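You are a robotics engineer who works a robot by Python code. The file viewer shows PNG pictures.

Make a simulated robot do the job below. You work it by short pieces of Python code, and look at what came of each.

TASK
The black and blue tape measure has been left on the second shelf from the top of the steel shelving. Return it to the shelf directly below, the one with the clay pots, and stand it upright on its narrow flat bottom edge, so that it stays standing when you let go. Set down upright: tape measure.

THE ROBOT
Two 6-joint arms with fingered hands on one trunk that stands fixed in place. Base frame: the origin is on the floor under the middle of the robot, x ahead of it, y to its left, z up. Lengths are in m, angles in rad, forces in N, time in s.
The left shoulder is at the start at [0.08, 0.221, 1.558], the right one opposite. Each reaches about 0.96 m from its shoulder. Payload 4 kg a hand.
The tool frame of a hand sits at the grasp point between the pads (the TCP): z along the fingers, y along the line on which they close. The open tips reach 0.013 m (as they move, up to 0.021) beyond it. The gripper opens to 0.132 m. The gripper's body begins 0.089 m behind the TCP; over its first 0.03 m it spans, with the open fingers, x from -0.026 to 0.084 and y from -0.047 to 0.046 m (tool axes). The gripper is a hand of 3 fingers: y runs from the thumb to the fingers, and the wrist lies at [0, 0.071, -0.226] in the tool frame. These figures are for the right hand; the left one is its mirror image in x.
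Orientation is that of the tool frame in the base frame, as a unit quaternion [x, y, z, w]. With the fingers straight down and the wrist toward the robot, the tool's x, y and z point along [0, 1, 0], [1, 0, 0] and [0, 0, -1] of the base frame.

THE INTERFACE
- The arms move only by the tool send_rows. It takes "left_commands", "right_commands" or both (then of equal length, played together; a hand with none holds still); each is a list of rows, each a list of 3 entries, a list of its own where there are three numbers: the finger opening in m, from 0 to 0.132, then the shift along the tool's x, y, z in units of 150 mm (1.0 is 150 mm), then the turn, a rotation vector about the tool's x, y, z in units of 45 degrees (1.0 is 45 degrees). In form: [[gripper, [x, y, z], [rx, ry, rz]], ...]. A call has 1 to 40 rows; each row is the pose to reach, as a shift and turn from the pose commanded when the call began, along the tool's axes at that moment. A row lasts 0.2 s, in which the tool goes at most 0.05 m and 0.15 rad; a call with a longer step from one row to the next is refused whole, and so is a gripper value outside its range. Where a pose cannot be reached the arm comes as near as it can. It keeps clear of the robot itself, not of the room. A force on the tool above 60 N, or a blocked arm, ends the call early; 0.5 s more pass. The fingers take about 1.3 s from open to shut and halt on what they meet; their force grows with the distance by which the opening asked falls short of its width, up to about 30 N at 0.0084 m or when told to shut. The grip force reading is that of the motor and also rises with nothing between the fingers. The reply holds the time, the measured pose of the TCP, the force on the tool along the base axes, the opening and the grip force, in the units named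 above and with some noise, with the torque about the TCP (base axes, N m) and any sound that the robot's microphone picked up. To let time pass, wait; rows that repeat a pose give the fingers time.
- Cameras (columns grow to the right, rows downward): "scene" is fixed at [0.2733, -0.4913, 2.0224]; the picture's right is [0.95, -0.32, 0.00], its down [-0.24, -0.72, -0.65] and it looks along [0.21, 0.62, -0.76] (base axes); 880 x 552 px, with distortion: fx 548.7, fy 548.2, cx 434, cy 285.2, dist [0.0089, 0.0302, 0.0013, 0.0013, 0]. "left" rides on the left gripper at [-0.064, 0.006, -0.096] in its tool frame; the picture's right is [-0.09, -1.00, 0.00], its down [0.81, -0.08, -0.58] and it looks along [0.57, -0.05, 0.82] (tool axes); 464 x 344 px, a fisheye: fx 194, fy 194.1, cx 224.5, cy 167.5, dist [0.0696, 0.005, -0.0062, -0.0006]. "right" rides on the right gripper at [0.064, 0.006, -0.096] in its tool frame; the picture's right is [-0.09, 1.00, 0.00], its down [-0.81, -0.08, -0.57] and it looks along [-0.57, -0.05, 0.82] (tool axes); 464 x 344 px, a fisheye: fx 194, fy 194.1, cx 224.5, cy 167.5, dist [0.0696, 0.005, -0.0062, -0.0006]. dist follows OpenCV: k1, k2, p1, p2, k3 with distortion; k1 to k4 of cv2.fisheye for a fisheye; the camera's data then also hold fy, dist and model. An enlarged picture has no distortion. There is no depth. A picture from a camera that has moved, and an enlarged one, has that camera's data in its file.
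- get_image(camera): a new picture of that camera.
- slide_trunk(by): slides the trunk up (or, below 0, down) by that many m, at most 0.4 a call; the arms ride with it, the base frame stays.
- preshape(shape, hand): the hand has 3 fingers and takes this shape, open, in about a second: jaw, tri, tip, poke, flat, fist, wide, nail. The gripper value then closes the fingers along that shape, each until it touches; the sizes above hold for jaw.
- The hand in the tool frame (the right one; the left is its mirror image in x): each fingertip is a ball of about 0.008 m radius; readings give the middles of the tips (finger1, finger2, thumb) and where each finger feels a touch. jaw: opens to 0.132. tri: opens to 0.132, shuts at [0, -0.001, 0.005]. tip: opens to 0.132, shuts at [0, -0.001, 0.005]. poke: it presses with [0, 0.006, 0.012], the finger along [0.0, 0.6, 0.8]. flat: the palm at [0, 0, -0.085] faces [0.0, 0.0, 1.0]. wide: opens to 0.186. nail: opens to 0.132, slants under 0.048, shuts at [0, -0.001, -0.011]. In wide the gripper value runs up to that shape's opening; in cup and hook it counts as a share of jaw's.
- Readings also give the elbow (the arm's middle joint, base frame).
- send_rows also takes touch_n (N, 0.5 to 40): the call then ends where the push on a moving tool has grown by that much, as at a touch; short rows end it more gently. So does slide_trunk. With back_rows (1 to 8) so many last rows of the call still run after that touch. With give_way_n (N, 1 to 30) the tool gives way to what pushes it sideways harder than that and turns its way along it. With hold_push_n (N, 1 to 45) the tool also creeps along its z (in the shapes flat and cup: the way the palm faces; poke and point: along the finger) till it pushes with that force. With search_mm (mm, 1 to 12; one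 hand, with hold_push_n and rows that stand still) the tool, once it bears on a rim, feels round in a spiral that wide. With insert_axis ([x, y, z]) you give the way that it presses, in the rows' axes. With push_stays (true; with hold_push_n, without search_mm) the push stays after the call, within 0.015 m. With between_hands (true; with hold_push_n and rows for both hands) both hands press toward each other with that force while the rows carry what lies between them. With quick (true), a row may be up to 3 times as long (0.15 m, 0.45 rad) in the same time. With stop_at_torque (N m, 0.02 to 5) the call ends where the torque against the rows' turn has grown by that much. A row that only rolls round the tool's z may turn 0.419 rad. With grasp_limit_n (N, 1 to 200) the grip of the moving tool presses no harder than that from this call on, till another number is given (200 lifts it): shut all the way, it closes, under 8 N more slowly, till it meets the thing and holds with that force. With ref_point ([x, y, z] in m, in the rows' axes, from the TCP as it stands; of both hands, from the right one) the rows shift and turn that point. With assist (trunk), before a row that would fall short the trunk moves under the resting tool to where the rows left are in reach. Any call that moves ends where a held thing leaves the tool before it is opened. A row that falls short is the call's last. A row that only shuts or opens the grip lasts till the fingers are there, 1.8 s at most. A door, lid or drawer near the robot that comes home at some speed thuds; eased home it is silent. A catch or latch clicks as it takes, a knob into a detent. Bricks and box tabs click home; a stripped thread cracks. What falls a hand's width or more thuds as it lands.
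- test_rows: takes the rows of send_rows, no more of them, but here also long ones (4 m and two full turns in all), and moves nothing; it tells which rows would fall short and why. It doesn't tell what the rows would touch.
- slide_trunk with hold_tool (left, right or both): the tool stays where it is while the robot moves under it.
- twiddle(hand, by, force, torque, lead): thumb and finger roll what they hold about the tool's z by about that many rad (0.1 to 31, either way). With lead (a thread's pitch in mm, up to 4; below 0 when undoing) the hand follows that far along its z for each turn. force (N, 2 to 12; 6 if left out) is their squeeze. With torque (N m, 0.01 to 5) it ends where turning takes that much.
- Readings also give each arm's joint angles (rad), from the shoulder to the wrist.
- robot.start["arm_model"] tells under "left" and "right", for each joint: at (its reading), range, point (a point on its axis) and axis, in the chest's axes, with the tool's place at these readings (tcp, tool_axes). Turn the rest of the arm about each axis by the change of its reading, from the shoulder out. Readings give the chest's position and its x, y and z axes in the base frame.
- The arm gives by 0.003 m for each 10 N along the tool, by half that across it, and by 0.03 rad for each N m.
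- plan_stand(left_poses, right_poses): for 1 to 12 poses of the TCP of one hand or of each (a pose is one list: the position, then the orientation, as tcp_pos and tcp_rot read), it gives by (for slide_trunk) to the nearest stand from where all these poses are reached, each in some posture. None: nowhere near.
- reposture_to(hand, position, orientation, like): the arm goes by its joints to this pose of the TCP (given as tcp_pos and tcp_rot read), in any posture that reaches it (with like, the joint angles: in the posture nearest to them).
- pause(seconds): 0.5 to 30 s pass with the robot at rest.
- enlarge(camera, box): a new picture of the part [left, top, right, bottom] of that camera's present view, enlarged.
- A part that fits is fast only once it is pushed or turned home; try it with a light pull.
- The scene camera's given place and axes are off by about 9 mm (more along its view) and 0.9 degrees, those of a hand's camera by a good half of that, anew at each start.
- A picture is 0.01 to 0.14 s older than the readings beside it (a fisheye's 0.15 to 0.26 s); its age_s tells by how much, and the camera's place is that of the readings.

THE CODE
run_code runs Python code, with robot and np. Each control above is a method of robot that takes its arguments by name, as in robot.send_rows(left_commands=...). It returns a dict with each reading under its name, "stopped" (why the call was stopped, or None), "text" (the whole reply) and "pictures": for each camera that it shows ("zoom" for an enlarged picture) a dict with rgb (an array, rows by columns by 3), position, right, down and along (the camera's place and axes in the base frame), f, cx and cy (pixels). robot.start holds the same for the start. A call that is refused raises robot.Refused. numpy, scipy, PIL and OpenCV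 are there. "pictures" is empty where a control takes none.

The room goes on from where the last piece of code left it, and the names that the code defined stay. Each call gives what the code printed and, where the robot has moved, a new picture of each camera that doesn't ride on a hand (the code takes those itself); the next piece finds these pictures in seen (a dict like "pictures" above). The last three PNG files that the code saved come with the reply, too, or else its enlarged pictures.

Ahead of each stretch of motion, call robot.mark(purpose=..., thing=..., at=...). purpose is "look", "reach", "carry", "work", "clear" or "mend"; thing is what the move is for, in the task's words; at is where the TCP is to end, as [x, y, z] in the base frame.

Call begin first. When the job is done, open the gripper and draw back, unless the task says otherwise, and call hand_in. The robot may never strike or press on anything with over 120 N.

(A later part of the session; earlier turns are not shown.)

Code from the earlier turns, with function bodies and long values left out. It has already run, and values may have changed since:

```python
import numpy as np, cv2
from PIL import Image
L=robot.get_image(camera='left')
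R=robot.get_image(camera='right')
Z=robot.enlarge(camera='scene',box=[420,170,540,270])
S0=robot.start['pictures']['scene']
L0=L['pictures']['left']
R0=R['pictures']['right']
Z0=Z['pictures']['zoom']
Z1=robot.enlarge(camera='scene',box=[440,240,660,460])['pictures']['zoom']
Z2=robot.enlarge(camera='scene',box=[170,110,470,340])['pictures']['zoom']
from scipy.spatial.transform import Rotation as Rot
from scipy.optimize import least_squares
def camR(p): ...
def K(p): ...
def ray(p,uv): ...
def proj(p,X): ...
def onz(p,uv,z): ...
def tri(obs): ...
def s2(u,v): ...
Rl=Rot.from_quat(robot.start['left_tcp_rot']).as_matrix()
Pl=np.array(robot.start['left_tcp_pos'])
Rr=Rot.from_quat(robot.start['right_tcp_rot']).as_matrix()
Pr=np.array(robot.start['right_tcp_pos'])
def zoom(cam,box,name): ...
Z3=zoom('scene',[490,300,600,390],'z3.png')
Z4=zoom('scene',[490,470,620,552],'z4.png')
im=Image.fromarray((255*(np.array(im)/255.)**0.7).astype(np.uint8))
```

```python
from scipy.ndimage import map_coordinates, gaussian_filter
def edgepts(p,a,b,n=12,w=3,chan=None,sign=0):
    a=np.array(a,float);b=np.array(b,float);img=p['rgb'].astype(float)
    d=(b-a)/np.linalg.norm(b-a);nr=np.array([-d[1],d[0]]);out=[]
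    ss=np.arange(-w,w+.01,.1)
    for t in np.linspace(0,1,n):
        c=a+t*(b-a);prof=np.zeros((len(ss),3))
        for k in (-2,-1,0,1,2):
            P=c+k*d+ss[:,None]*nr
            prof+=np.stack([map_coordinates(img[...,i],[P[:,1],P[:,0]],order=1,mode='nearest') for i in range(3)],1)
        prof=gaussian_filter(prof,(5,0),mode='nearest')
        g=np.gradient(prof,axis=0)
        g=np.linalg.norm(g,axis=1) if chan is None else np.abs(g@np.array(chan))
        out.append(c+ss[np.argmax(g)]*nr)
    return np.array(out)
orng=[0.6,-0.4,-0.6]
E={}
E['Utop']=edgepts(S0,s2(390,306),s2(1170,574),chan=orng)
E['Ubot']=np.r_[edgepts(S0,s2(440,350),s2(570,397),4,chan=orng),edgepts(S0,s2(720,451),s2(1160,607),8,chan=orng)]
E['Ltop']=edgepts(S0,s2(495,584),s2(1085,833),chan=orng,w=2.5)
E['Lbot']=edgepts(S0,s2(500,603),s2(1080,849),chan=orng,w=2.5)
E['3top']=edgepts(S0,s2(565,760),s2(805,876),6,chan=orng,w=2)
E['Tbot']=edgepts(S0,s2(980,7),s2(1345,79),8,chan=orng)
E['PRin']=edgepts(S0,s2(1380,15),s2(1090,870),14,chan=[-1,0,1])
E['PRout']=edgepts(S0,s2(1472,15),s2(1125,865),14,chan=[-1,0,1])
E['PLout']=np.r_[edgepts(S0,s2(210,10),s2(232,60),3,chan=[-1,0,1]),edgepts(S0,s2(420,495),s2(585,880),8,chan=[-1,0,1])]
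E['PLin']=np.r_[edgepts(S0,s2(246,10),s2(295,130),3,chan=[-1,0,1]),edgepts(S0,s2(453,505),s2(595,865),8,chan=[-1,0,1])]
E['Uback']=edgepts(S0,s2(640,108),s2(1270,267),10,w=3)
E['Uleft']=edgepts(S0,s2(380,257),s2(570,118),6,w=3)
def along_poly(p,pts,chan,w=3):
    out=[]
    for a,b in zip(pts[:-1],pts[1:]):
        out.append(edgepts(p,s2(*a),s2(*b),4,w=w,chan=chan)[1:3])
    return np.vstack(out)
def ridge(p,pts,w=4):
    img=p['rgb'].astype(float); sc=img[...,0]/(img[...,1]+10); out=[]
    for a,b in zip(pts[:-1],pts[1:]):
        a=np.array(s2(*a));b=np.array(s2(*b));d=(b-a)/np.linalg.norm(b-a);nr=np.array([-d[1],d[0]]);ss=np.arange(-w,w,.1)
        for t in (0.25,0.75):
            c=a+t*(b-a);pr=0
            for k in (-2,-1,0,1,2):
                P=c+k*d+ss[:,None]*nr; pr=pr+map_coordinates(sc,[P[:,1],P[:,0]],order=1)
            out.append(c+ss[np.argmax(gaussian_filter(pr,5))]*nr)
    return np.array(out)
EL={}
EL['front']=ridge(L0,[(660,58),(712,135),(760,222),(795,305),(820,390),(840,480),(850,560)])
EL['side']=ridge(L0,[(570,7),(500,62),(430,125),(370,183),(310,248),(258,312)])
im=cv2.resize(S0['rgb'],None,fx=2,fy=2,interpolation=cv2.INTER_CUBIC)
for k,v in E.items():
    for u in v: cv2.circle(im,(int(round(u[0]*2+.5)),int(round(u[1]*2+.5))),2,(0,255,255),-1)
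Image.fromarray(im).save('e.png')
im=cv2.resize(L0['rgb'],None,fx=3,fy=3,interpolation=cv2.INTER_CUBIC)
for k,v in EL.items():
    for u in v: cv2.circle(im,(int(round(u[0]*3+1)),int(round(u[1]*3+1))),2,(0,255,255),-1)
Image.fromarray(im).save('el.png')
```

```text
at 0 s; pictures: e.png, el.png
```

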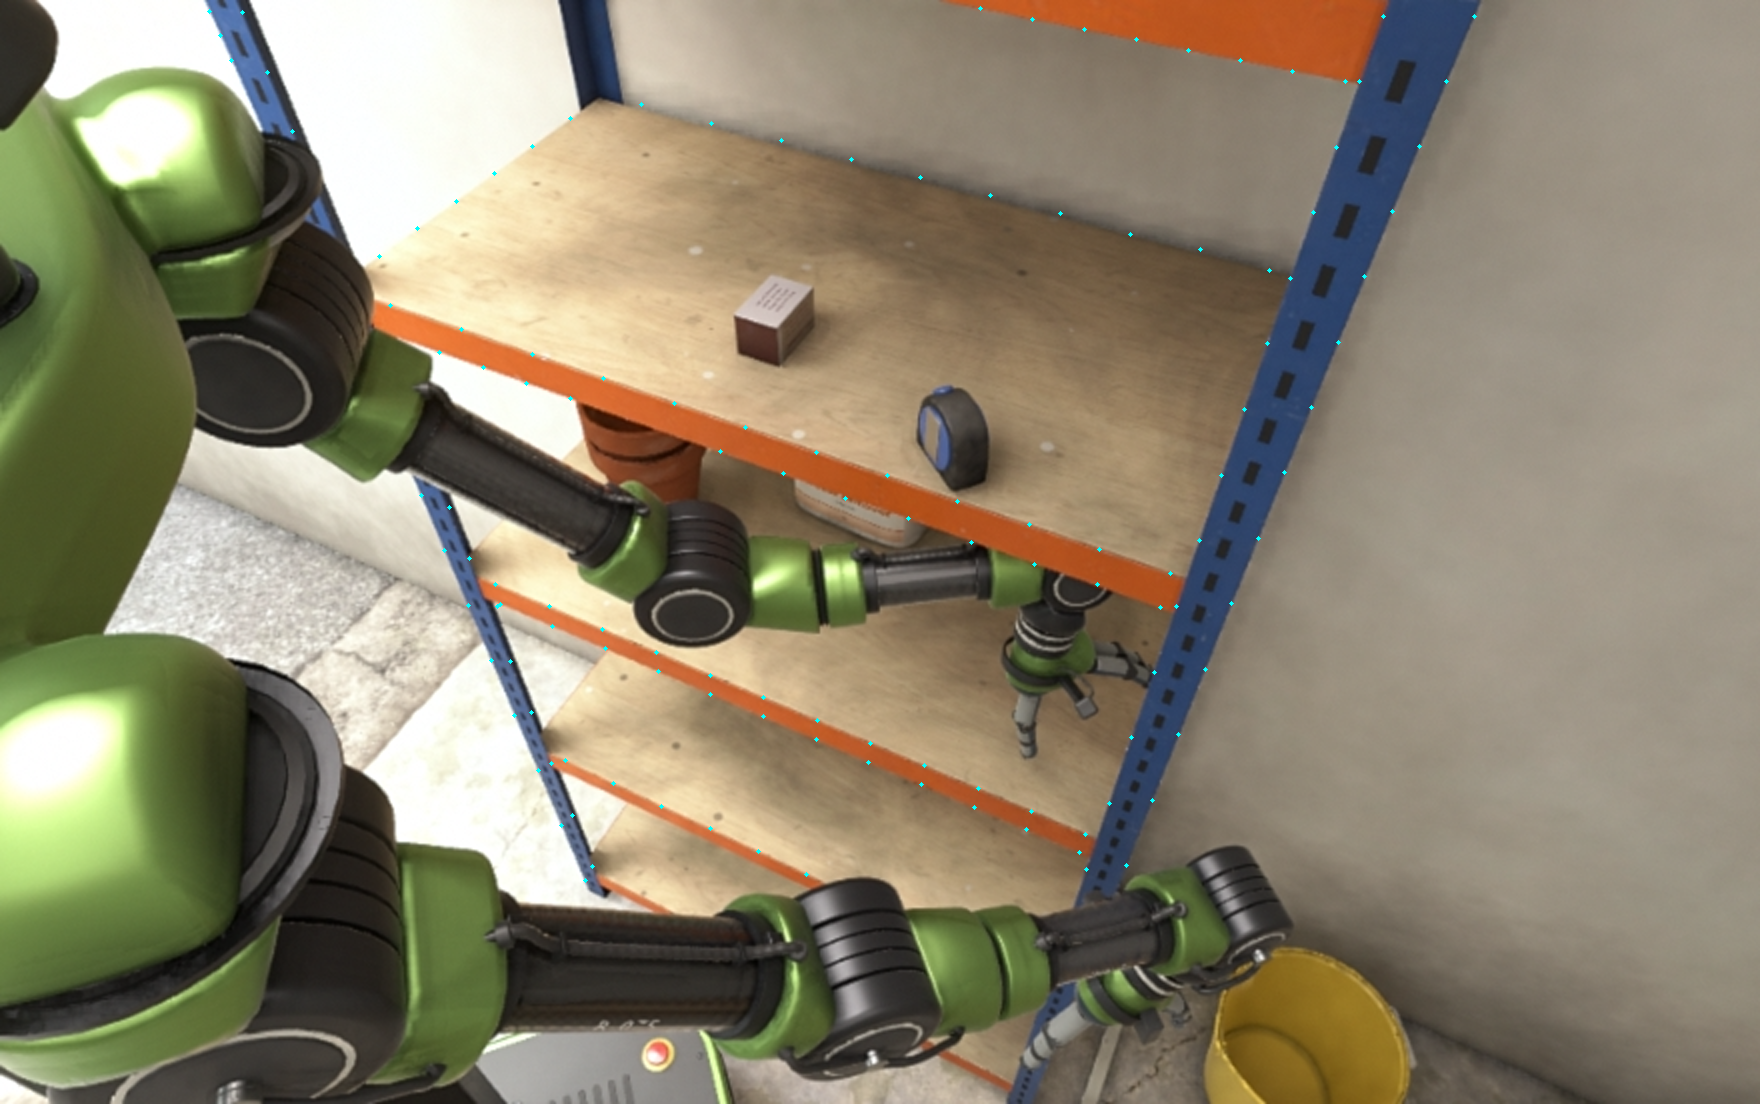

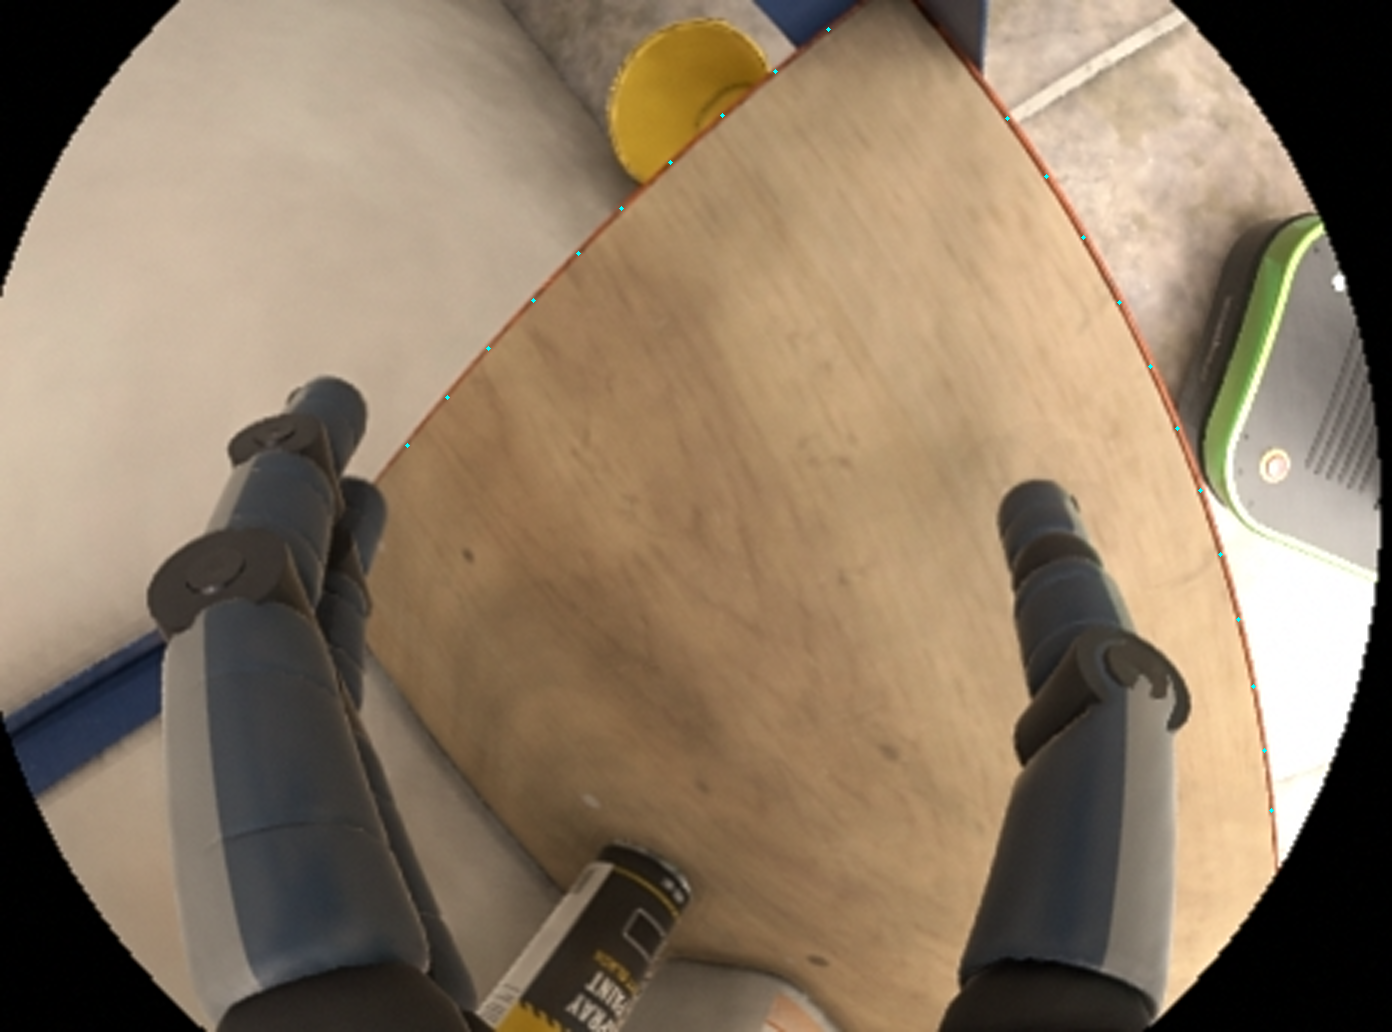

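```python
print(onz(Z3,[(607,131),(112,250)],0.945)); 
def s3(u,v): return ((u-1)/3,(v-1)/3)
print(onz(L0,[s3(468,555),s3(888,750),s3(818,960),s3(703,788),s3(842,578)],0.945))
def corr(p,dr,dt):
    # dr, dt in camera axes
    Rm=camR(p); q=dict(p); R2=Rm@Rot.from_rotvec(dr).as_matrix()
    q['position']=np.array(p['position'])+Rm@dt; q['right'],q['down'],q['along']=R2.T; return q
def lineres(p,uv,X0,D):
    d=np.atleast_2d(ray(p,uv)); n=np.cross(X0-p['position'],D); n/=np.linalg.norm(n); return d@n*p['f']
names=['yaw','nf','zU','zL','hb','z3','zT','aRi','aRo','aLo','aLi','nb','aL','aR']
x0=np.r_[np.zeros(12),np.pi/4,0.445,1.377,0.947,0.04,0.52,1.77,0.5,0.54,-0.36,-0.32,0.85,-0.36,0.54]
def unpack(x):
    g=dict(zip(names,x[12:])); g['n']=np.array([np.cos(g['yaw']),np.sin(g['yaw']),0]); g['a']=np.array([np.sin(g['yaw']),-np.cos(g['yaw']),0]); return g
ez=np.array([0,0,1.])
tipsL=[Pl+Rl@t for t in robot.start['left_fingertips']]; tipsR=[Pr+Rr@t for t in robot.start['right_fingertips']]
def res(x,verbose=False):
    g=unpack(x); n,a=g['n'],g['a']; S=corr(S0,x[:3],x[3:6]); Lc=corr(L0,x[6:9],x[9:12]); r={}
    P=lambda aa,nn,z: a*aa+n*nn+ez*z
    r['Utop']=lineres(S,E['Utop'],P(0,g['nf'],g['zU']),a)
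    r['Ubot']=lineres(S,E['Ubot'],P(0,g['nf'],g['zU']-g['hb']),a)
    r['Ltop']=lineres(S,E['Ltop'],P(0,g['nf'],g['zL']),a)
    r['Lbot']=lineres(S,E['Lbot'],P(0,g['nf'],g['zL']-g['hb']),a)
    r['3top']=lineres(S,E['3top'],P(0,g['nf'],g['z3']),a)
    r['Tbot']=lineres(S,E['Tbot'],P(0,g['nf'],g['zT']),a)
    for k,aa in (('PRin','aRi'),('PRout','aRo'),('PLout','aLo'),('PLin','aLi')):
        r[k]=lineres(S,E[k],P(g[aa],g['nf']-0.002,0),ez)
    r['Uback']=lineres(S,E['Uback'],P(0,g['nb'],g['zU']),a)/3
    r['Uleft']=lineres(S,E['Uleft'],P(g['aL'],0,g['zU']),n)/2
    r['front']=lineres(Lc,EL['front'],P(0,g['nf']+0.001,g['zL']),a)
    r['side']=lineres(Lc,EL['side'],P(g['aR'],0,g['zL']),n)
    r['sideprior']=np.array([(g['aR']-g['aRo']+0.003)/0.004])
    r['tips']=np.r_[proj(corr(Z3,x[:3],x[3:6]),tipsL[2])-(255,460),proj(corr(Z4,x[:3],x[3:6]),tipsR[2])-(178,408),proj(corr(Z4,x[:3],x[3:6]),tipsR[1])-(668,272)]/8
    r['tipsL']=np.r_[proj(Lc,tipsL[2])-s3(1035,517),proj(Lc,tipsL[0])-s3(328,413)]/3
    k1=onz(corr(Z3,x[:3],x[3:6]),(607,131),g['zL']); k2=onz(corr(Z3,x[:3],x[3:6]),(112,250),g['zL'])
    r['knots']=np.r_[proj(Lc,k1)-s3(468,555),proj(Lc,k2)-s3(888,750)]/0.7*usek
    r['prior']=np.r_[x[:3]/0.009,x[3:6]/np.array([.005,.005,.008]),x[6:9]/0.006,x[9:12]/0.003]*0.5
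    if verbose:
        for k,v in r.items(): print(k,np.round(v,2))
    return np.concatenate(list(r.values()))
for usek in (0,1):
    sol=least_squares(res,x0,loss='soft_l1',f_scale=0.5); G=unpack(sol.x); print(sol.x[:12]); print({k:np.round(v,4) for k,v in G.items()})
res(sol.x,True);
```

```text
[[0.8536 0.1651 0.945 ]
 [0.6428 0.1754 0.945 ]]
[[0.8541 0.182  0.945 ]
 [0.6348 0.1881 0.945 ]
 [0.6022 0.3921 0.945 ]
 [0.7058 0.2644 0.945 ]
 [0.6761 0.1182 0.945 ]]
[ 0.0052  0.0046 -0.0036 -0.0059 -0.0015  0.0102  0.0033 -0.0063  0.0045
 -0.0057 -0.0037  0.0056]
{'yaw': np.float64(0.7875), 'nf': np.float64(0.4516), 'zU': np.float64(1.3748), 'zL': np.float64(0.9504), 'hb': np.float64(0.0417), 'z3': np.float64(0.5259), 'zT': np.float64(1.7581), 'aRi': np.float64(0.5119), 'aRo': np.float64(0.5495), 'aLo': np.float64(-0.3526), 'aLi': np.float64(-0.3126), 'nb': np.float64(0.9013), 'aL': np.float64(-0.3459), 'aR': np.float64(0.5461), 'n': array([0.7056, 0.7086, 0.    ]), 'a': array([ 0.7086, -0.7056,  0.    ])}
[ 0.0052  0.0054 -0.0027 -0.0057 -0.0006  0.0128  0.0008 -0.0017  0.0117
 -0.0065 -0.0037  0.0057]
{'yaw': np.float64(0.7861), 'nf': np.float64(0.4521), 'zU': np.float64(1.3736), 'zL': np.float64(0.9497), 'hb': np.float64(0.0415), 'z3': np.float64(0.5262), 'zT': np.float64(1.7562), 'aRi': np.float64(0.5118), 'aRo': np.float64(0.5494), 'aLo': np.float64(-0.3512), 'aLi': np.float64(-0.3112), 'nb': np.float64(0.9011), 'aL': np.float64(-0.3445), 'aR': np.float64(0.5447), 'n': array([0.7066, 0.7076, 0.    ]), 'a': array([ 0.7076, -0.7066,  0.    ])}
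Utop [ 0.2  -0.13  0.2  -0.12  0.33  0.01  0.18 -0.15  0.32 -0.29 -0.02 -0.14]
Ubot [-0.07 -0.13 -0.09 -0.15 -0.07 -0.46  1.13 -0.06  0.63  0.33 -0.65 -0.16]
Ltop [ 0.09 -0.19 -0.11 -0.23 -0.07 -0.01 -0.16 -0.11 -0.07 -0.23 -0.21 -0.1 ]
Lbot [ 0.1   0.12  0.02  0.01  0.09 -0.03  0.04  0.1   0.15 -0.   -0.06 -0.04]
3top [-0.07  0.03  0.02 -0.09 -0.02  0.12]
Tbot [ 0.04  0.08  0.06 -0.08 -0.04 -0.05  0.05 -0.04]
PRin [-0.02 -0.03 -0.02  0.01 -0.11 -0.09 -0.03  0.    0.1  -0.11  0.03  0.15
  0.16  0.13]
PRout [ 0.13  0.08  0.02  0.05  0.   -0.02 -0.01  0.05 -0.02 -0.03 -0.08 -0.05
 -0.06 -0.09]
PLout [ 0.02  0.09  0.03  0.14 -0.04 -0.02  0.02 -0.02 -0.05 -0.32 -0.05]
PLin [-0.11 -0.36 -0.31  0.51  0.34  3.86  0.14 -0.08 -0.2  -0.04 -0.22]
Uback [-0.24 -0.02 -0.2  -0.1  -0.11 -0.08 -0.02  0.4  -0.01  0.48]
Uleft [-0.01  0.01 -0.   -0.01  0.04 -0.03]
front [-0.06  0.02 -0.07  0.14  0.05  0.12  0.07 -0.02  0.03  0.05  0.01  0.  ]
side [-0.36 -0.16  0.28  0.24  0.3  -0.14 -0.12  0.02 -0.09 -0.1 ]
sideprior [-0.42]
tips [ 0.13 -0.09 -0.69 -0.85  0.13  0.31]
tipsL [-0.21 -0.4   0.05 -0.03]
knots [ 0.03 -0.33  0.23  0.38]
prior [ 0.29  0.3  -0.15 -0.57 -0.06  0.8   0.06 -0.14  0.97 -1.08 -0.62  0.94]
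at 0 s; pictures: none, as the robot has not moved
```

```python
xs=sol.x.copy(); G=unpack(xs); nS,aS=G['n'],G['a']; zU,zL=G['zU'],G['zL']
cS=lambda p: corr(p,xs[:3],xs[3:6]); cL=lambda p: corr(p,xs[6:9],xs[9:12])
def an(X): X=np.atleast_2d(X); return np.c_[X@aS,X@nS,X[:,2]]
def zb(u,v): return (280+(u+.5)/4-.5,100+(v+.5)/4-.5)
c=onz(cS(Z0),[zb(168,725),zb(555,1268),zb(918,1160)],zU); print(c,an(c))
print('len',np.linalg.norm(c[0]-c[1]),'thick',np.linalg.norm(c[2]-c[1]),'dir',np.degrees(np.arctan2(*(c[0]-c[1])[[1,0]])),np.degrees(np.arctan2(*(c[2]-c[1])[[1,0]])))
u=(c[0]-c[1])/np.linalg.norm(c[0]-c[1]); w=np.array([u[1],-u[0],0])
def onplane(p,uv,X0,N):
    d=ray(p,uv); return p['position']+d*((X0-p['position'])@N)/(d@N)
for nm,uv,off in (('clip TL',zb(285,330),-0.005),('clip TR',zb(418,512),-0.005),('clip BR',zb(380,960),-0.005),('clip BL',zb(250,780),-0.005),('button',zb(470,130),0.016)):
    X=onplane(cS(Z0),uv,c[1]+w*off,w); print(nm,X,(X-c[1])@u,X[2]-zU)
print('box',an(onz(cS(S0),[s2(738,353),s2(780,365),s2(814,323)],zU)))
print('can',an(onz(cS(S0),[s2(797,505),s2(900,548),s2(925,530)],zL)))
print('spray',an(onz(cL(L0),[s3(610,850),s3(650,850),s3(690,890),s3(670,957),s3(780,975),s3(860,1025)],zL)))
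print('pots',an(onz(cS(S0),[s2(660,520),s2(698,500)],zL)))
print('left tcp',an(Pl),'tips',an(np.array(tipsL)))
print('right tcp',an(Pr))
AM=robot.start['arm_model']
def chest(r): return np.array(r['chest position']),np.array(r['chest axes']).T
C0=chest(robot.start)
def fk(q,hand='left',C=C0,full=False):
    m=AM[hand]; Rm=np.eye(3); t=np.zeros(3); pts=[]; axs=[]
    for i in range(7):
        p=np.array(m['point'][i]); ax=np.array(m['axis'][i])
        pts.append(C[0]+C[1]@(Rm@p+t)); axs.append(C[1]@Rm@ax)
        if np.linalg.norm(ax)<.5: continue
        Ri=Rot.from_rotvec(ax/np.linalg.norm(ax)*(q[i]-m['at'][i])).as_matrix()
        t=t+Rm@(p-Ri@p); Rm=Rm@Ri
    P=C[0]+C[1]@(Rm@np.array(m['tcp'])+t); T=C[1]@Rm@np.array(m['tool_axes']).T
    return (P,T,np.array(pts),np.array(axs)) if full else (P,T)
q0=np.array(robot.start['left_joint angles'])
P,T,pts,axs=fk(q0,full=True); print(P,Pl,T,Rl,pts,an(pts),sep='\n')
print('wrist in tool',Rl.T@(pts[5]-Pl),Rl.T@(pts[6]-Pl),Rl.T@axs[6])
```

```text
[[0.5402 0.1675 1.3736]
 [0.5467 0.1019 1.3736]
 [0.5771 0.104  1.3736]] [[0.2638 0.5002 1.3736]
 [0.3148 0.4584 1.3736]
 [0.3349 0.4813 1.3736]]
len 0.06592601256302577 thick 0.03048009048363329 dir 95.69290666965755 3.804781287532508
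clip TL [0.5376 0.143  1.4345] 0.04177146002268312 0.060938220448572666
clip TR [0.5397 0.1216 1.4342] 0.020244798637977506 0.06062387061665819
clip BR [0.5396 0.1224 1.3891] 0.02105270358611431 0.015495236720800998
clip BL [0.5375 0.1442 1.3889] 0.04296846990085494 0.015351366774395636
button [0.5573 0.1567 1.4374] 0.0534001509267451 0.06383037337911657
box [[0.0631 0.5383 1.3736]
 [0.1067 0.5403 1.3736]
 [0.1048 0.6107 1.3736]]
can [[-0.0079  0.7452  0.9497]
 [ 0.1503  0.736   0.9497]
 [ 0.1663  0.78    0.9497]]
spray [[0.2825 0.7976 0.9497]
 [0.2821 0.7603 0.9497]
 [0.2434 0.7563 0.9497]
 [0.1537 0.8446 0.9497]
 [0.1439 0.7473 0.9497]
 [0.0703 0.7204 0.9497]]
pots [[-0.1582  0.6391  0.9497]
 [-0.1328  0.6937  0.9497]]
left tcp [[0.4592 0.5437 1.0277]] tips [[0.5146 0.5842 1.0596]
 [0.4981 0.6023 1.0559]
 [0.4158 0.4966 0.9898]]
right tcp [[0.5807 0.2676 0.9426]]
[0.7059 0.0606 1.0314]
[0.7091 0.0603 1.0277]
[[ 0.0312  0.8832  0.468 ]
 [ 0.9923  0.0287 -0.1202]
 [-0.1196  0.4681 -0.8755]]
[[ 0.0304  0.8858  0.463 ]
 [ 0.9926  0.0277 -0.1182]
 [-0.1175  0.4632 -0.8784]]
[[0.0808 0.2212 1.6626]
 [0.0807 0.2212 1.559 ]
 [0.1459 0.2064 1.4684]
 [0.3276 0.1655 1.2797]
 [0.4363 0.1409 1.2482]
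 [0.6627 0.0898 1.262 ]
 [0.6482 0.0821 1.194 ]]
[[-0.0991  0.2136  1.6626]
 [-0.0992  0.2135  1.559 ]
 [-0.0426  0.2491  1.4684]
 [ 0.1149  0.3486  1.2797]
 [ 0.2092  0.408   1.2482]
 [ 0.4055  0.5318  1.262 ]
 [ 0.4007  0.5161  1.194 ]]
wrist in tool [ 0.0003  0.0682 -0.2308] [ 0.0002  0.0236 -0.1769] [ 0.0019  0.6385 -0.7697]
at 0 s; pictures: none, as the robot has not moved
```

```python
yawT=np.radians(95.3); uT=np.array([np.cos(yawT),np.sin(yawT),0]); wT=np.array([uT[1],-uT[0],0])
TC=np.array([0.5585,0.1355,zU+0.037])
idx=[0,1,3,4,5,6]; RNG=np.array(AM['left']['range'])
def rodr(ax,a):
    x,y,z=ax; Kx=np.array([[0,-z,y],[z,0,-x],[-y,x,0]]); return np.eye(3)+np.sin(a)*Kx+(1-np.cos(a))*Kx@Kx
_M={h:(np.array(AM[h]['point']),np.array([np.array(a)/max(np.linalg.norm(a),1e-9) for a in AM[h]['axis']]),np.array(AM[h]['at']),np.array(AM[h]['tcp']),Rot.from_matrix(np.array(AM[h]['tool_axes']).T).as_matrix()) for h in ('left','right')}
def fk(q,hand='left',C=C0,full=False):
    PT,AX,AT,TP,TA=_M[hand]; Rm=np.eye(3); t=np.zeros(3); pts=[]; axs=[]
    for i in range(7):
        p=PT[i]; pts.append(Rm@p+t); axs.append(Rm@AX[i])
        if i==2: continue
        Ri=rodr(AX[i],q[i]-AT[i]); t=t+Rm@(p-Ri@p); Rm=Rm@Ri
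    P=C[0]+C[1]@(Rm@TP+t); T=C[1]@Rm@TA
    return (P,T,C[0]+np.array(pts)@C[1].T,np.array(axs)@C[1].T) if full else (P,T)
def ik(P,T,q,C=C0,it=60):
    q=np.array(q,float)
    for _ in range(it):
        p,t,pts,axs=fk(q,C=C,full=True)
        e=np.r_[P-p,0.3*Rot.from_matrix(T@t.T).as_rotvec()]
        if np.linalg.norm(e)<1e-5: break
        J=np.array([np.r_[np.cross(axs[i],p-pts[i]),0.3*axs[i]] for i in idx]).T
        dq=np.linalg.solve(J.T@J+1e-4*np.eye(6),J.T@e); dq*=min(1,0.3/np.abs(dq).max())
        q[idx]+=dq
    return q,np.linalg.norm(e)
def margin(q): return np.min(np.minimum(q-RNG[:,0],RNG[:,1]-q)[idx])
def frame(y,z): return np.array([np.cross(y,z),y,z]).T
def spheres(q,hand='left',C=C0,width=0.132):
    P,T,pts,axs=fk(q,hand,C,True); S=[]
    def seg(a,b,r1,r2,n):
        for t in np.linspace(0,1,n): S.append(np.r_[a+t*(b-a),r1+t*(r2-r1)])
    d=pts[2]-pts[1]; d/=np.linalg.norm(d)
    up0=pts[2]; up1=pts[1]+d*((pts[3]-pts[1])@d-0.04)
    seg(up0,up1,0.055,0.05,5)
    seg(pts[3]-axs[3]*0.025,pts[3]+axs[3]*0.025,0.06,0.06,2)
    f=-axs[4] if axs[4]@(pts[5]-pts[4])<0 else axs[4]
    seg(pts[4]-f*0.04,pts[4]+f*0.02,0.052,0.048,2)
    seg(pts[4]+f*0.05,pts[5]-f*0.04,0.04,0.04,4)
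    seg(pts[5]-axs[5]*0.025,pts[5]+axs[5]*0.025,0.047,0.047,2)
    sx=-1 if hand=='left' else 1; h=width/2+0.009
    loc=[(0,0.024,-0.177,0.042),(0,0.0,-0.125,0.045),(0,0.025,-0.11,0.033),(0,-0.022,-0.105,0.03),(sx*0.066,0.006,-0.103,0.022)]
    for x in (-0.012,0.012):
        loc+=[(x,h,0.005,0.010),(x,0.8*h+0.016,-0.025,0.014),(x,0.55*h+0.025,-0.055,0.016),(x,0.3*h+0.028,-0.08,0.016)]
    loc+=[(0,-h,0.004,0.010),(0,-0.8*h-0.016,-0.025,0.014),(0,-0.55*h-0.025,-0.055,0.016),(0,-0.3*h-0.028,-0.08,0.016)]
    loc=np.array(loc); 
    return np.vstack([np.array(S),np.c_[P+loc[:,:3]@T.T,loc[:,3]]])
nf=G['nf']
BOX={'U':[(-0.351,nf,zU-0.043),(0.549,0.902,zU)],'L':[(-0.351,nf,zL-0.043),(0.549,0.902,zL)],'T':[(-0.351,nf,1.756),(0.549,0.902,1.8)],
 'postR':[(0.510,nf-0.003,0),(0.551,nf+0.04,1.8)],'postL':[(-0.352,nf-0.003,0),(-0.31,nf+0.04,1.8)],
 'box':[(0.06,0.535,zU),(0.11,0.615,zU+0.045)],'can':[(-0.03,0.72,zL),(0.17,0.87,zL+0.3)],'spray':[(0.21,0.75,zL),(0.29,0.83,zL+0.22)],'pots':[(-0.27,0.58,zL),(-0.09,0.77,zL+0.22)]}
BL=np.array([v[0] for v in BOX.values()]);BH=np.array([v[1] for v in BOX.values()]);BN=list(BOX)
RS=spheres(np.array(robot.start['right_joint angles']),'right')
def dists(S):
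    X=an(S[:,:3]); d=np.maximum(BL[None]-X[:,None],X[:,None]-BH[None])
    D=np.linalg.norm(np.maximum(d,0),axis=2)+np.minimum(d.max(2),0)-S[:,3:4]
    DR=(np.linalg.norm(S[:,None,:3]-RS[None,:,:3],axis=2)-S[:,3:4]-RS[None,:,3]).min(1)
    return np.c_[D,DR]
BN2=BN+['rightarm']
def clear(q,width=0.132,C=C0,sl=slice(None)):
    D=dists(spheres(q,width=width,C=C))[sl]; i,j=np.unravel_index(D.argmin(),D.shape); return round(D[i,j],3),int(i),BN2[j]
im=cv2.resize(S0['rgb'],None,fx=2,fy=2,interpolation=cv2.INTER_CUBIC); Sc=cS(S0)
for s in np.vstack([spheres(q0),RS]):
    u=proj(Sc,s[:3])*2; r=s[3]/((s[:3]-Sc['position'])@Sc['along'])*1097
    cv2.circle(im,(int(u[0]),int(u[1])),int(r),(0,255,255),1)
Image.fromarray(im).save('m.png')
print('start',clear(q0))
rng=np.random.default_rng(0)
def allik(P,T,C=C0):
    out=[]
    for k in range(14):
        s=q0.copy(); s[3]=1.6; s[1]=0.7; s[4]=rng.uniform(-2.8,2.8); s[5]=rng.choice([-1.3,1.3]); s[6]=rng.uniform(-3,3)
        q,e=ik(P,T,s,C); q=(q+np.pi)%(2*np.pi)-np.pi
        if e<1e-3 and q[3]>0 and abs(q[0])<1.87 and not any(np.abs(q-o).max()<.02 for o in out): out.append(q)
    return out
for tilt in (15,25,35,45,55):
    t=np.radians(tilt)
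    for nm,T in (('side',frame(-wT,uT*np.cos(t)-ez*np.sin(t))),('rim',frame(uT,wT*np.cos(t)-ez*np.sin(t)))):
        for q in allik(TC,T): print(nm,tilt,np.round(q,2),round(margin(q),2),clear(q,0.08,sl=slice(0,20)))
```

```text
start (np.float64(0.018), 14, 'U')
side 15 [-0.63  0.61  0.    1.68  1.72  1.7  -0.54] 0.3 (np.float64(0.034), 16, 'U')
side 15 [-0.63  0.61  0.    1.68 -1.42 -1.7   2.6 ] 0.3 (np.float64(0.034), 16, 'U')
rim 15 [-0.14  0.06  0.    2.58  0.49 -1.33  1.51] -0.02 (np.float64(0.038), 17, 'U')
rim 15 [-0.14  0.06  0.    2.58 -2.65  1.33 -1.63] -0.02 (np.float64(0.038), 17, 'U')
side 25 [-0.61  0.65  0.    1.74  1.83  1.78 -0.5 ] 0.23 (np.float64(0.051), 16, 'U')
side 25 [-0.61  0.65  0.    1.74 -1.31 -1.78  2.64] 0.23 (np.float64(0.051), 16, 'U')
rim 25 [-0.13  0.2   0.    2.58 -2.65  1.58 -1.46] -0.01 (np.float64(0.053), 17, 'U')
rim 25 [-0.13  0.2   0.    2.58  0.5  -1.58  1.68] -0.01 (np.float64(0.053), 17, 'U')
side 35 [-0.58  0.69  0.    1.8  -1.19 -1.85  2.68] 0.16 (np.float64(0.067), 16, 'U')
side 35 [-0.58  0.69  0.    1.8   1.95  1.85 -0.46] 0.16 (np.float64(0.067), 16, 'U')
rim 35 [-0.11  0.35  0.    2.53  0.54 -1.8   1.84] 0.03 (np.float64(0.045), 8, 'U')
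rim 35 [-0.11  0.35  0.    2.53 -2.6   1.8  -1.3 ] 0.03 (np.float64(0.045), 8, 'U')
side 45 [-0.54  0.72  0.    1.86  2.08  1.93 -0.41] 0.08 (np.float64(0.081), 18, 'U')
side 45 [-0.54  0.72  0.    1.86 -1.06 -1.93  2.73] 0.08 (np.float64(0.081), 18, 'U')
rim 45 [-0.1   0.48  0.    2.46 -2.53  1.98 -1.14] 0.03 (np.float64(0.019), 8, 'U')
rim 45 [-0.1   0.48  0.    2.46  0.62 -1.98  2.  ] 0.03 (np.float64(0.019), 8, 'U')
side 55 [-0.49  0.75  0.    1.92  2.23  2.   -0.34] 0.0 (np.float64(0.073), 5, 'U')
side 55 [-0.49  0.75  0.    1.92 -0.91 -2.    2.8 ] 0.0 (np.float64(0.073), 5, 'U')
rim 55 [-0.08  0.59  0.    2.36  0.71 -2.1   2.15] -0.1 (np.float64(-0.003), 8, 'U')
rim 55 [-0.08  0.59  0.    2.36 -2.44  2.1  -0.99] -0.1 (np.float64(-0.003), 8, 'U')
at 0 s; pictures: m.png
```

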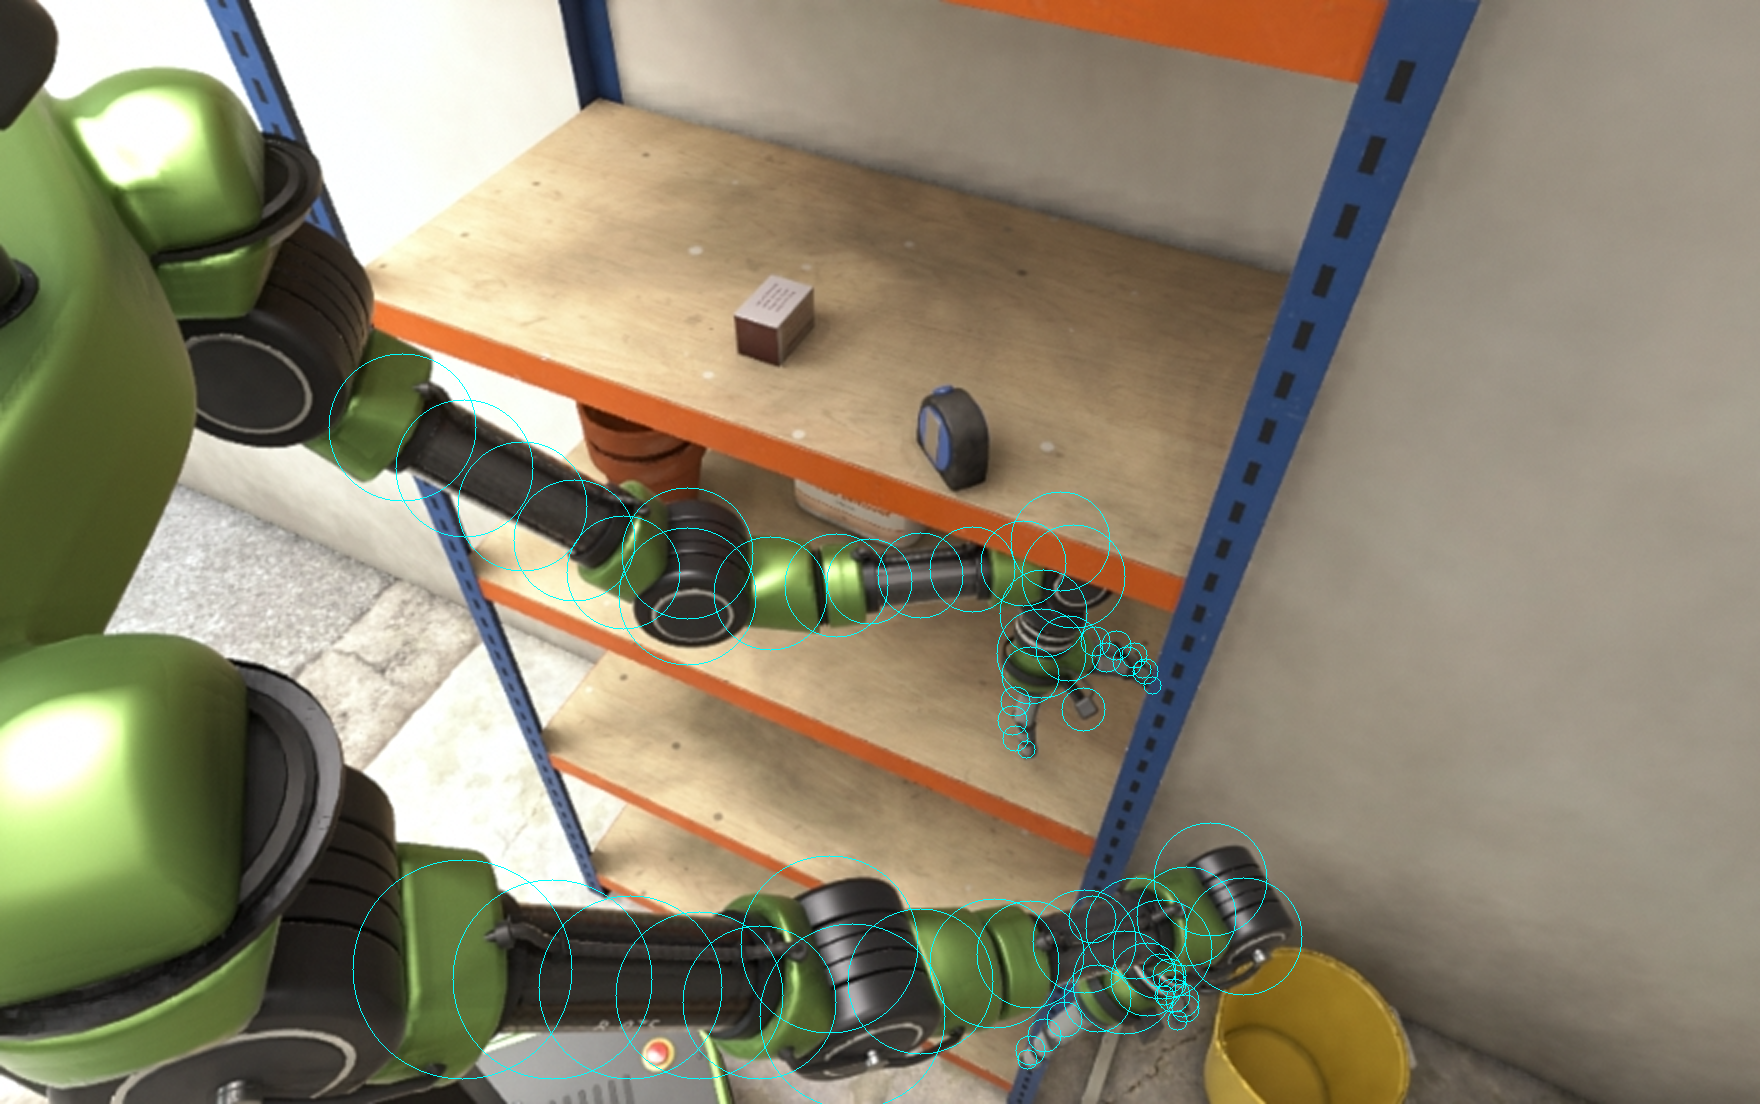

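```python
from scipy.interpolate import BSpline
tl=np.radians(25); zG=uT*np.cos(tl)-ez*np.sin(tl); TG=frame(-wT,zG)
qG,_=ik(TC,TG,[-0.61,0.65,0,1.74,-1.31,-1.78,2.64])
PRE=TC-0.085*zG
qPre,e=ik(PRE,TG,qG); print(qPre,e,margin(qPre),clear(qPre,0.085))
def basis(nc,ts):
    k=3; kn=np.r_[[0]*k,np.linspace(0,1,nc-k+1),[1]*k]; return BSpline(kn,np.eye(nc),k)(ts)
def plan(qa,qb,wfun,extra,want,nc=7,N=36,init=None,C=C0):
    ts=np.linspace(0,1,N); B=basis(nc,ts)
    def Q(x):
        cp=np.zeros((nc,7)); cp[0]=qa; cp[-1]=qb; cp[1:-1][:,idx]=x.reshape(-1,6); return cp
    def f(x):
        qs=B@Q(x); r=[]; Ps=[];Ts=[]
        for t,q in zip(ts,qs):
            P,T=fk(q,C=C);Ps.append(P);Ts.append(T)
            S=spheres(q,width=wfun(t),C=C); D=dists(S)
            r.append(np.maximum(want(t,D.shape)-D,0).max(1)*6)
            r.append(np.maximum(0.15-np.minimum(q-RNG[:,0],RNG[:,1]-q)[idx],0)*2)
            r.append([max(0,q[5]+0.6)])
            r.append(np.maximum(0.22+S[7:,3]-np.hypot(S[7:,0],S[7:,1]),0)*4)
            r.append(extra(t,P,T,S,q))
        Ps=np.array(Ps); Rs=Rot.from_matrix(np.array(Ts)); dR=(Rs[1:]*Rs[:-1].inv()).as_rotvec()
        dP=np.diff(Ps,axis=0)
        r+=[dP.ravel()*2,dR.ravel()*0.4,np.diff(qs,axis=0).ravel()*0.2,np.diff(dP,axis=0).ravel()*8,np.diff(dR,axis=0).ravel()*1.5]
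        return np.concatenate([np.ravel(a) for a in r])
    x0=(np.linspace(qa,qb,nc)[1:-1] if init is None else init)[:,idx].ravel()
    s=least_squares(f,x0,max_nfev=40); return Q(s.x),s.cost
def want1(t,sh):
    W=np.full(sh,min(0.05,0.018+t*0.2)); W[:,-1]=0.07; W[:,3]=0.05
    if t>0.9: W[:,0]=0.04
    return W
def extra1(t,P,T,S,q):
    d=np.linalg.norm(S[:,:3]-TC,axis=1)-S[:,3]-0.05
    return np.maximum(0.03-d,0)*6
wf1=lambda t: 0.132+(0.085-0.132)*min(1,t/0.5)
init=np.linspace(q0,qPre,7)[1:-1]; init[:,0]-=np.array([.1,.2,.25,.2,.1]); init[:,3]+=np.array([.2,.35,.4,.3,.15]); init[:,1]-=np.array([.2,.35,.4,.3,.15])
import time; t0=time.time()
cp1,cost=plan(q0,qPre,wf1,extra1,want1,init=init); print(cost,time.time()-t0)
for t,q in zip(np.linspace(0,1,21),basis(7,np.linspace(0,1,21))@cp1):
    P,T=fk(q); print(round(t,2),np.round(q[idx],2),np.round(P,3),np.round(an(P)[0,:2],3),'z',np.round(T[:,2],2),clear(q,wf1(t)))
```

```text
[-0.7101  0.8185  0.      1.5238 -1.3668 -1.8373  2.6982] 4.937297123850635e-07 0.1698406221321378 (np.float64(0.052), 18, 'postR')
0.0735087531269288 48.485610246658325
0.0 [-0.22  0.64  1.    0.16 -1.81  0.2 ] [0.706 0.061 1.031] [0.457 0.542] z [ 0.47 -0.12 -0.88] (np.float64(0.018), 14, 'U')
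0.05 [-0.24  0.43  1.29  0.24 -1.75  0.33] [0.674 0.05  1.03 ] [0.442 0.511] z [ 0.58 -0.14 -0.8 ] (np.float64(0.027), 28, 'L')
0.1 [-0.28  0.3   1.49  0.27 -1.66  0.48] [0.647 0.038 1.036] [0.431 0.484] z [ 0.66 -0.12 -0.74] (np.float64(0.034), 14, 'U')
0.15 [-0.33  0.21  1.6   0.27 -1.57  0.65] [0.629 0.027 1.045] [0.426 0.464] z [ 0.72 -0.07 -0.69] (np.float64(0.045), 13, 'U')
0.2 [-0.39  0.17  1.67  0.24 -1.49  0.83] [0.618 0.015 1.057] [0.427 0.447] z [ 0.75  0.   -0.66] (np.float64(0.051), 13, 'U')
0.25 [-0.45  0.16  1.72  0.2  -1.44  1.02] [0.611 0.003 1.073] [0.43  0.433] z [ 0.76  0.07 -0.64] (np.float64(0.057), 13, 'U')
0.3 [-0.5   0.17  1.77  0.15 -1.44  1.22] [ 0.603 -0.008  1.096] [0.433 0.42 ] z [ 0.75  0.14 -0.65] (np.float64(0.061), 13, 'U')
0.35 [-0.55  0.19  1.82  0.1  -1.47  1.42] [ 0.595 -0.017  1.125] [0.433 0.408] z [ 0.72  0.21 -0.66] (np.float64(0.07), 13, 'U')
0.4 [-0.6   0.23  1.88  0.04 -1.54  1.61] [ 0.585 -0.023  1.158] [0.431 0.397] z [ 0.68  0.28 -0.68] (np.float64(0.073), 14, 'rightarm')
0.45 [-0.64  0.28  1.93 -0.04 -1.61  1.78] [ 0.574 -0.027  1.194] [0.426 0.387] z [ 0.64  0.34 -0.69] (np.float64(0.07), 14, 'rightarm')
0.5 [-0.69  0.33  1.97 -0.13 -1.68  1.92] [ 0.564 -0.029  1.231] [0.419 0.378] z [ 0.6   0.4  -0.69] (np.float64(0.061), 21, 'U')
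0.55 [-0.73  0.38  2.   -0.24 -1.73  2.04] [ 0.554 -0.029  1.267] [0.412 0.371] z [ 0.57  0.46 -0.68] (np.float64(0.052), 20, 'U')
0.6 [-0.77  0.43  2.03 -0.36 -1.77  2.13] [ 0.545 -0.028  1.301] [0.405 0.366] z [ 0.55  0.51 -0.66] (np.float64(0.049), 20, 'U')
0.65 [-0.8   0.48  2.04 -0.49 -1.8   2.21] [ 0.538 -0.024  1.333] [0.398 0.363] z [ 0.52  0.56 -0.64] (np.float64(0.056), 20, 'U')
0.7 [-0.83  0.53  2.03 -0.62 -1.81  2.27] [ 0.534 -0.017  1.362] [0.39  0.365] z [ 0.49  0.62 -0.62] (np.float64(0.062), 20, 'U')
0.75 [-0.84  0.57  2.01 -0.75 -1.82  2.32] [ 0.532 -0.007  1.387] [0.381 0.371] z [ 0.44  0.67 -0.6 ] (np.float64(0.065), 28, 'U')
0.8 [-0.83  0.62  1.98 -0.87 -1.82  2.37] [0.534 0.007 1.409] [0.373 0.382] z [ 0.38  0.72 -0.58] (np.float64(0.053), 28, 'U')
0.85 [-0.81  0.67  1.92 -0.99 -1.81  2.43] [0.539 0.022 1.426] [0.366 0.396] z [ 0.3   0.78 -0.55] (np.float64(0.047), 28, 'U')
0.9 [-0.78  0.71  1.83 -1.11 -1.81  2.5 ] [0.547 0.037 1.439] [0.361 0.412] z [ 0.2   0.83 -0.52] (np.float64(0.051), 28, 'U')
0.95 [-0.75  0.76  1.7  -1.23 -1.82  2.59] [0.556 0.05  1.446] [0.358 0.428] z [ 0.07  0.87 -0.48] (np.float64(0.058), 28, 'U')
1.0 [-0.71  0.82  1.52 -1.37 -1.84  2.7 ] [0.566 0.059 1.446] [0.359 0.441] z [-0.08  0.9  -0.42] (np.float64(0.052), 18, 'postR')
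at 0 s; pictures: none, as the robot has not moved
```

```python
def pose(r,h='left'): return np.array(r[h+'_tcp_pos']),Rot.from_quat(r[h+'_tcp_rot']).as_matrix()
def mkrows(cmd,poses,widths):
    P0,T0=cmd; rows=[]; prev=np.zeros(3)
    for (P,T),wd in zip(poses,widths):
        rv=Rot.from_matrix(T0.T@T).as_rotvec(); a=np.linalg.norm(rv)
        if a>1e-6:
            alt=rv*(a-2*np.pi)/a
            if np.linalg.norm(alt-prev)<np.linalg.norm(rv-prev): rv=alt
        prev=rv
        rows.append([float(round(wd,4)),[float(x) for x in np.round(T0.T@(P-P0)/0.15,5)],[float(x) for x in np.round(rv/(np.pi/4),5)]])
    return rows
def steps(cmd,poses):
    pp=[cmd]+list(poses)
    return np.array([[np.linalg.norm(b[0]-a[0]),Rot.from_matrix(a[1].T@b[1]).magnitude()] for a,b in zip(pp[:-1],pp[1:])])
def retime(fn,n,vp=0.04,vr=0.12,a0=0.18,a1=0.18):
    ts=np.linspace(0,1,300); pp=[fn(t) for t in ts]; st=steps(pp[0],pp[1:])
    s=np.r_[0,np.cumsum(((st[:,0]/vp)**4+(st[:,1]/vr)**4)**.25)]
    tt=np.linspace(0,1,1001); v=np.ones_like(tt)
    if a0>0: v=np.minimum(v,np.sin(np.minimum(tt/a0,1)*np.pi/2))
    if a1>0: v=np.minimum(v,np.sin(np.minimum((1-tt)/a1,1)*np.pi/2))
    c=np.cumsum(v); c=(c-c[0])/(c[-1]-c[0])
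    return np.interp(np.interp(np.arange(1,n+1)/n,tt,c)*s[-1],s,ts),s[-1]
cmd=pose(robot.start)
P00,T00=fk(q0); dP0=cmd[0]-P00; dR0=Rot.from_matrix(cmd[1]@T00.T).as_rotvec()
def path1(t):
    P,T=fk(basis(7,[t])[0]@cp1); k=max(0,1-t*2); return P+k*dP0,Rot.from_rotvec(k*dR0).as_matrix()@T
tt,tot=retime(path1,28); print(tot)
poses1=[path1(t) for t in tt]
w1=[max(0.085,0.132-0.008*i) for i in range(1,29)]
rows1=mkrows(cmd,poses1,w1); print(steps(cmd,poses1).T); print(rows1[-1])
r=robot.test_rows(left_commands=rows1); print(r['text'])
```

```text
26.863753582308753
[[0.0037 0.0108 0.0174 0.0215 0.0213 0.0186 0.0177 0.0199 0.024  0.0274
  0.0298 0.0313 0.0321 0.0323 0.0318 0.0306 0.0289 0.0269 0.0249 0.0231
  0.0215 0.0194 0.0167 0.0134 0.0097 0.0063 0.0036 0.0011]
 [0.0207 0.0586 0.0907 0.1144 0.1281 0.1313 0.1315 0.1309 0.1293 0.1272
  0.125  0.1232 0.122  0.1216 0.1224 0.124  0.1259 0.1276 0.1289 0.1298
  0.1305 0.1311 0.1317 0.1296 0.1166 0.0922 0.0589 0.0199]]
[0.085, [-0.3671, 0.44555, -2.89424], [-2.2005, 0.8465, -2.94787]]
every row is in reach
left fingertips at the last pose, as now bent (base frame): [[0.488, 0.062, 1.456], [0.489, 0.052, 1.434], [0.637, 0.07, 1.446]]
at 0 s; pictures: scene
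```

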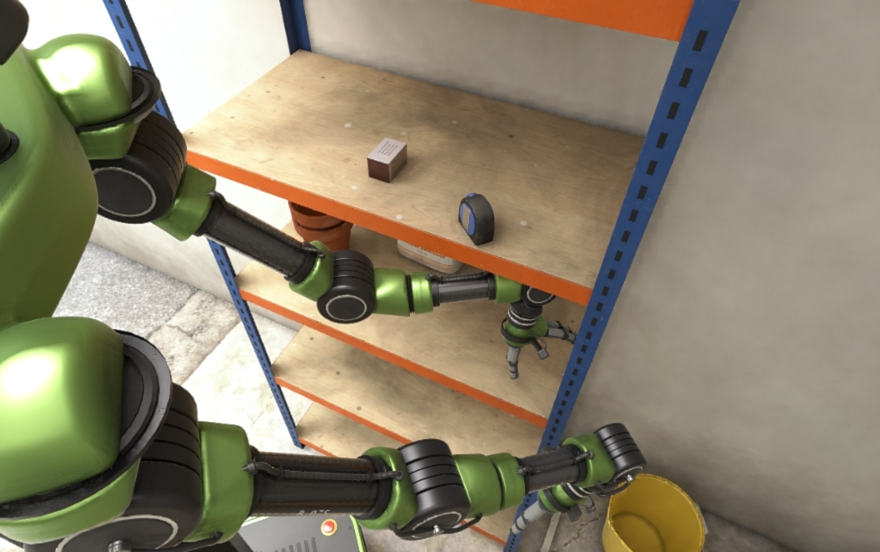

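```python
def show(r):
    print('stopped',r['stopped'])
    for k in r:
        if k.startswith('left') or k in('time','chest position','chest axes') or 'sound' in k: print(' ',k,r[k])
robot.mark(purpose='reach',thing='tape measure',at=[float(v) for v in TC])
r1=robot.send_rows(left_commands=rows1); print(r1['text'])
cmd=poses1[-1]; print('cmd',cmd[0],Rot.from_matrix(cmd[1]).as_quat())
L1=robot.get_image(camera='left')['pictures']['left']
Image.fromarray(L1['rgb']).resize((1392,1032),Image.BICUBIC).save('l1.png')
print({k:v for k,v in L1.items() if k!='rgb'})
```

```text
time: 6.8
left_tcp_pos: [0.5613, 0.0579, 1.448]
left_tcp_rot: [0.623, -0.569, -0.396, -0.362]
left_ft_force: [0.2, -0.3, 0.2]
left_torque: [0.02, -0.03, -0.02]
left_width: 0.0849
left_grasp_force: 0.0
left_shape: jaw
left_fingertips: [[-0.0123, 0.0498, 0.0051], [0.012, 0.0498, 0.0048], [0.0, -0.052, 0.0046]]
left_joint angles: [-0.716, 0.808, 0.0, 1.559, -1.374, -1.845, 2.676]
left_elbow: [0.3076, 0.0243, 1.3275]
right_tcp_pos: [0.5998, -0.2213, 0.9427]
right_tcp_rot: [0.708, 0.707, 0.0, -0.002]
right_ft_force: [0.3, -0.3, 0.3]
right_torque: [-0.02, -0.02, 0.0]
right_width: 0.1318
right_grasp_force: 0.0
right_shape: jaw
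right_fingertips: [[0.0131, 0.0738, 0.0046], [-0.0128, 0.0745, 0.005], [0.0005, -0.0745, 0.0039]]
right_joint angles: [0.0, 0.677, 0.0, 0.649, 0.0, -2.023, 0.0]
right_elbow: [0.3482, -0.2237, 1.2888]
left joints allow a turn about the tool's z of: [0.349, -0.349]
trunk travel left (down, up): [-0.811, 0.029]
chest position: [0.0046, -0.0016, 1.5576]
chest axes: [[1.0, 0.0, -0.0033], [0.0, 1.0, 0.001], [0.0033, -0.001, 1.0]]
cmd [0.5656 0.0588 1.4465] [ 0.6233 -0.5682 -0.3971 -0.362 ]
{'position': array([ 0.5634, -0.001 ,  1.5454]), 'right': array([0.9884, 0.1284, 0.0818]), 'down': array([ 0.152 , -0.8563, -0.4936]), 'along': array([ 0.0066,  0.5002, -0.8659]), 'f': 194.0, 'cx': 224.5, 'cy': 167.5, 'fy': 194.1, 'dist': array([ 0.0696,  0.005 , -0.0062, -0.0006]), 'model': 'fisheye', 'age_s': 0.244}
at 7 s; pictures: scene, l1.png
```

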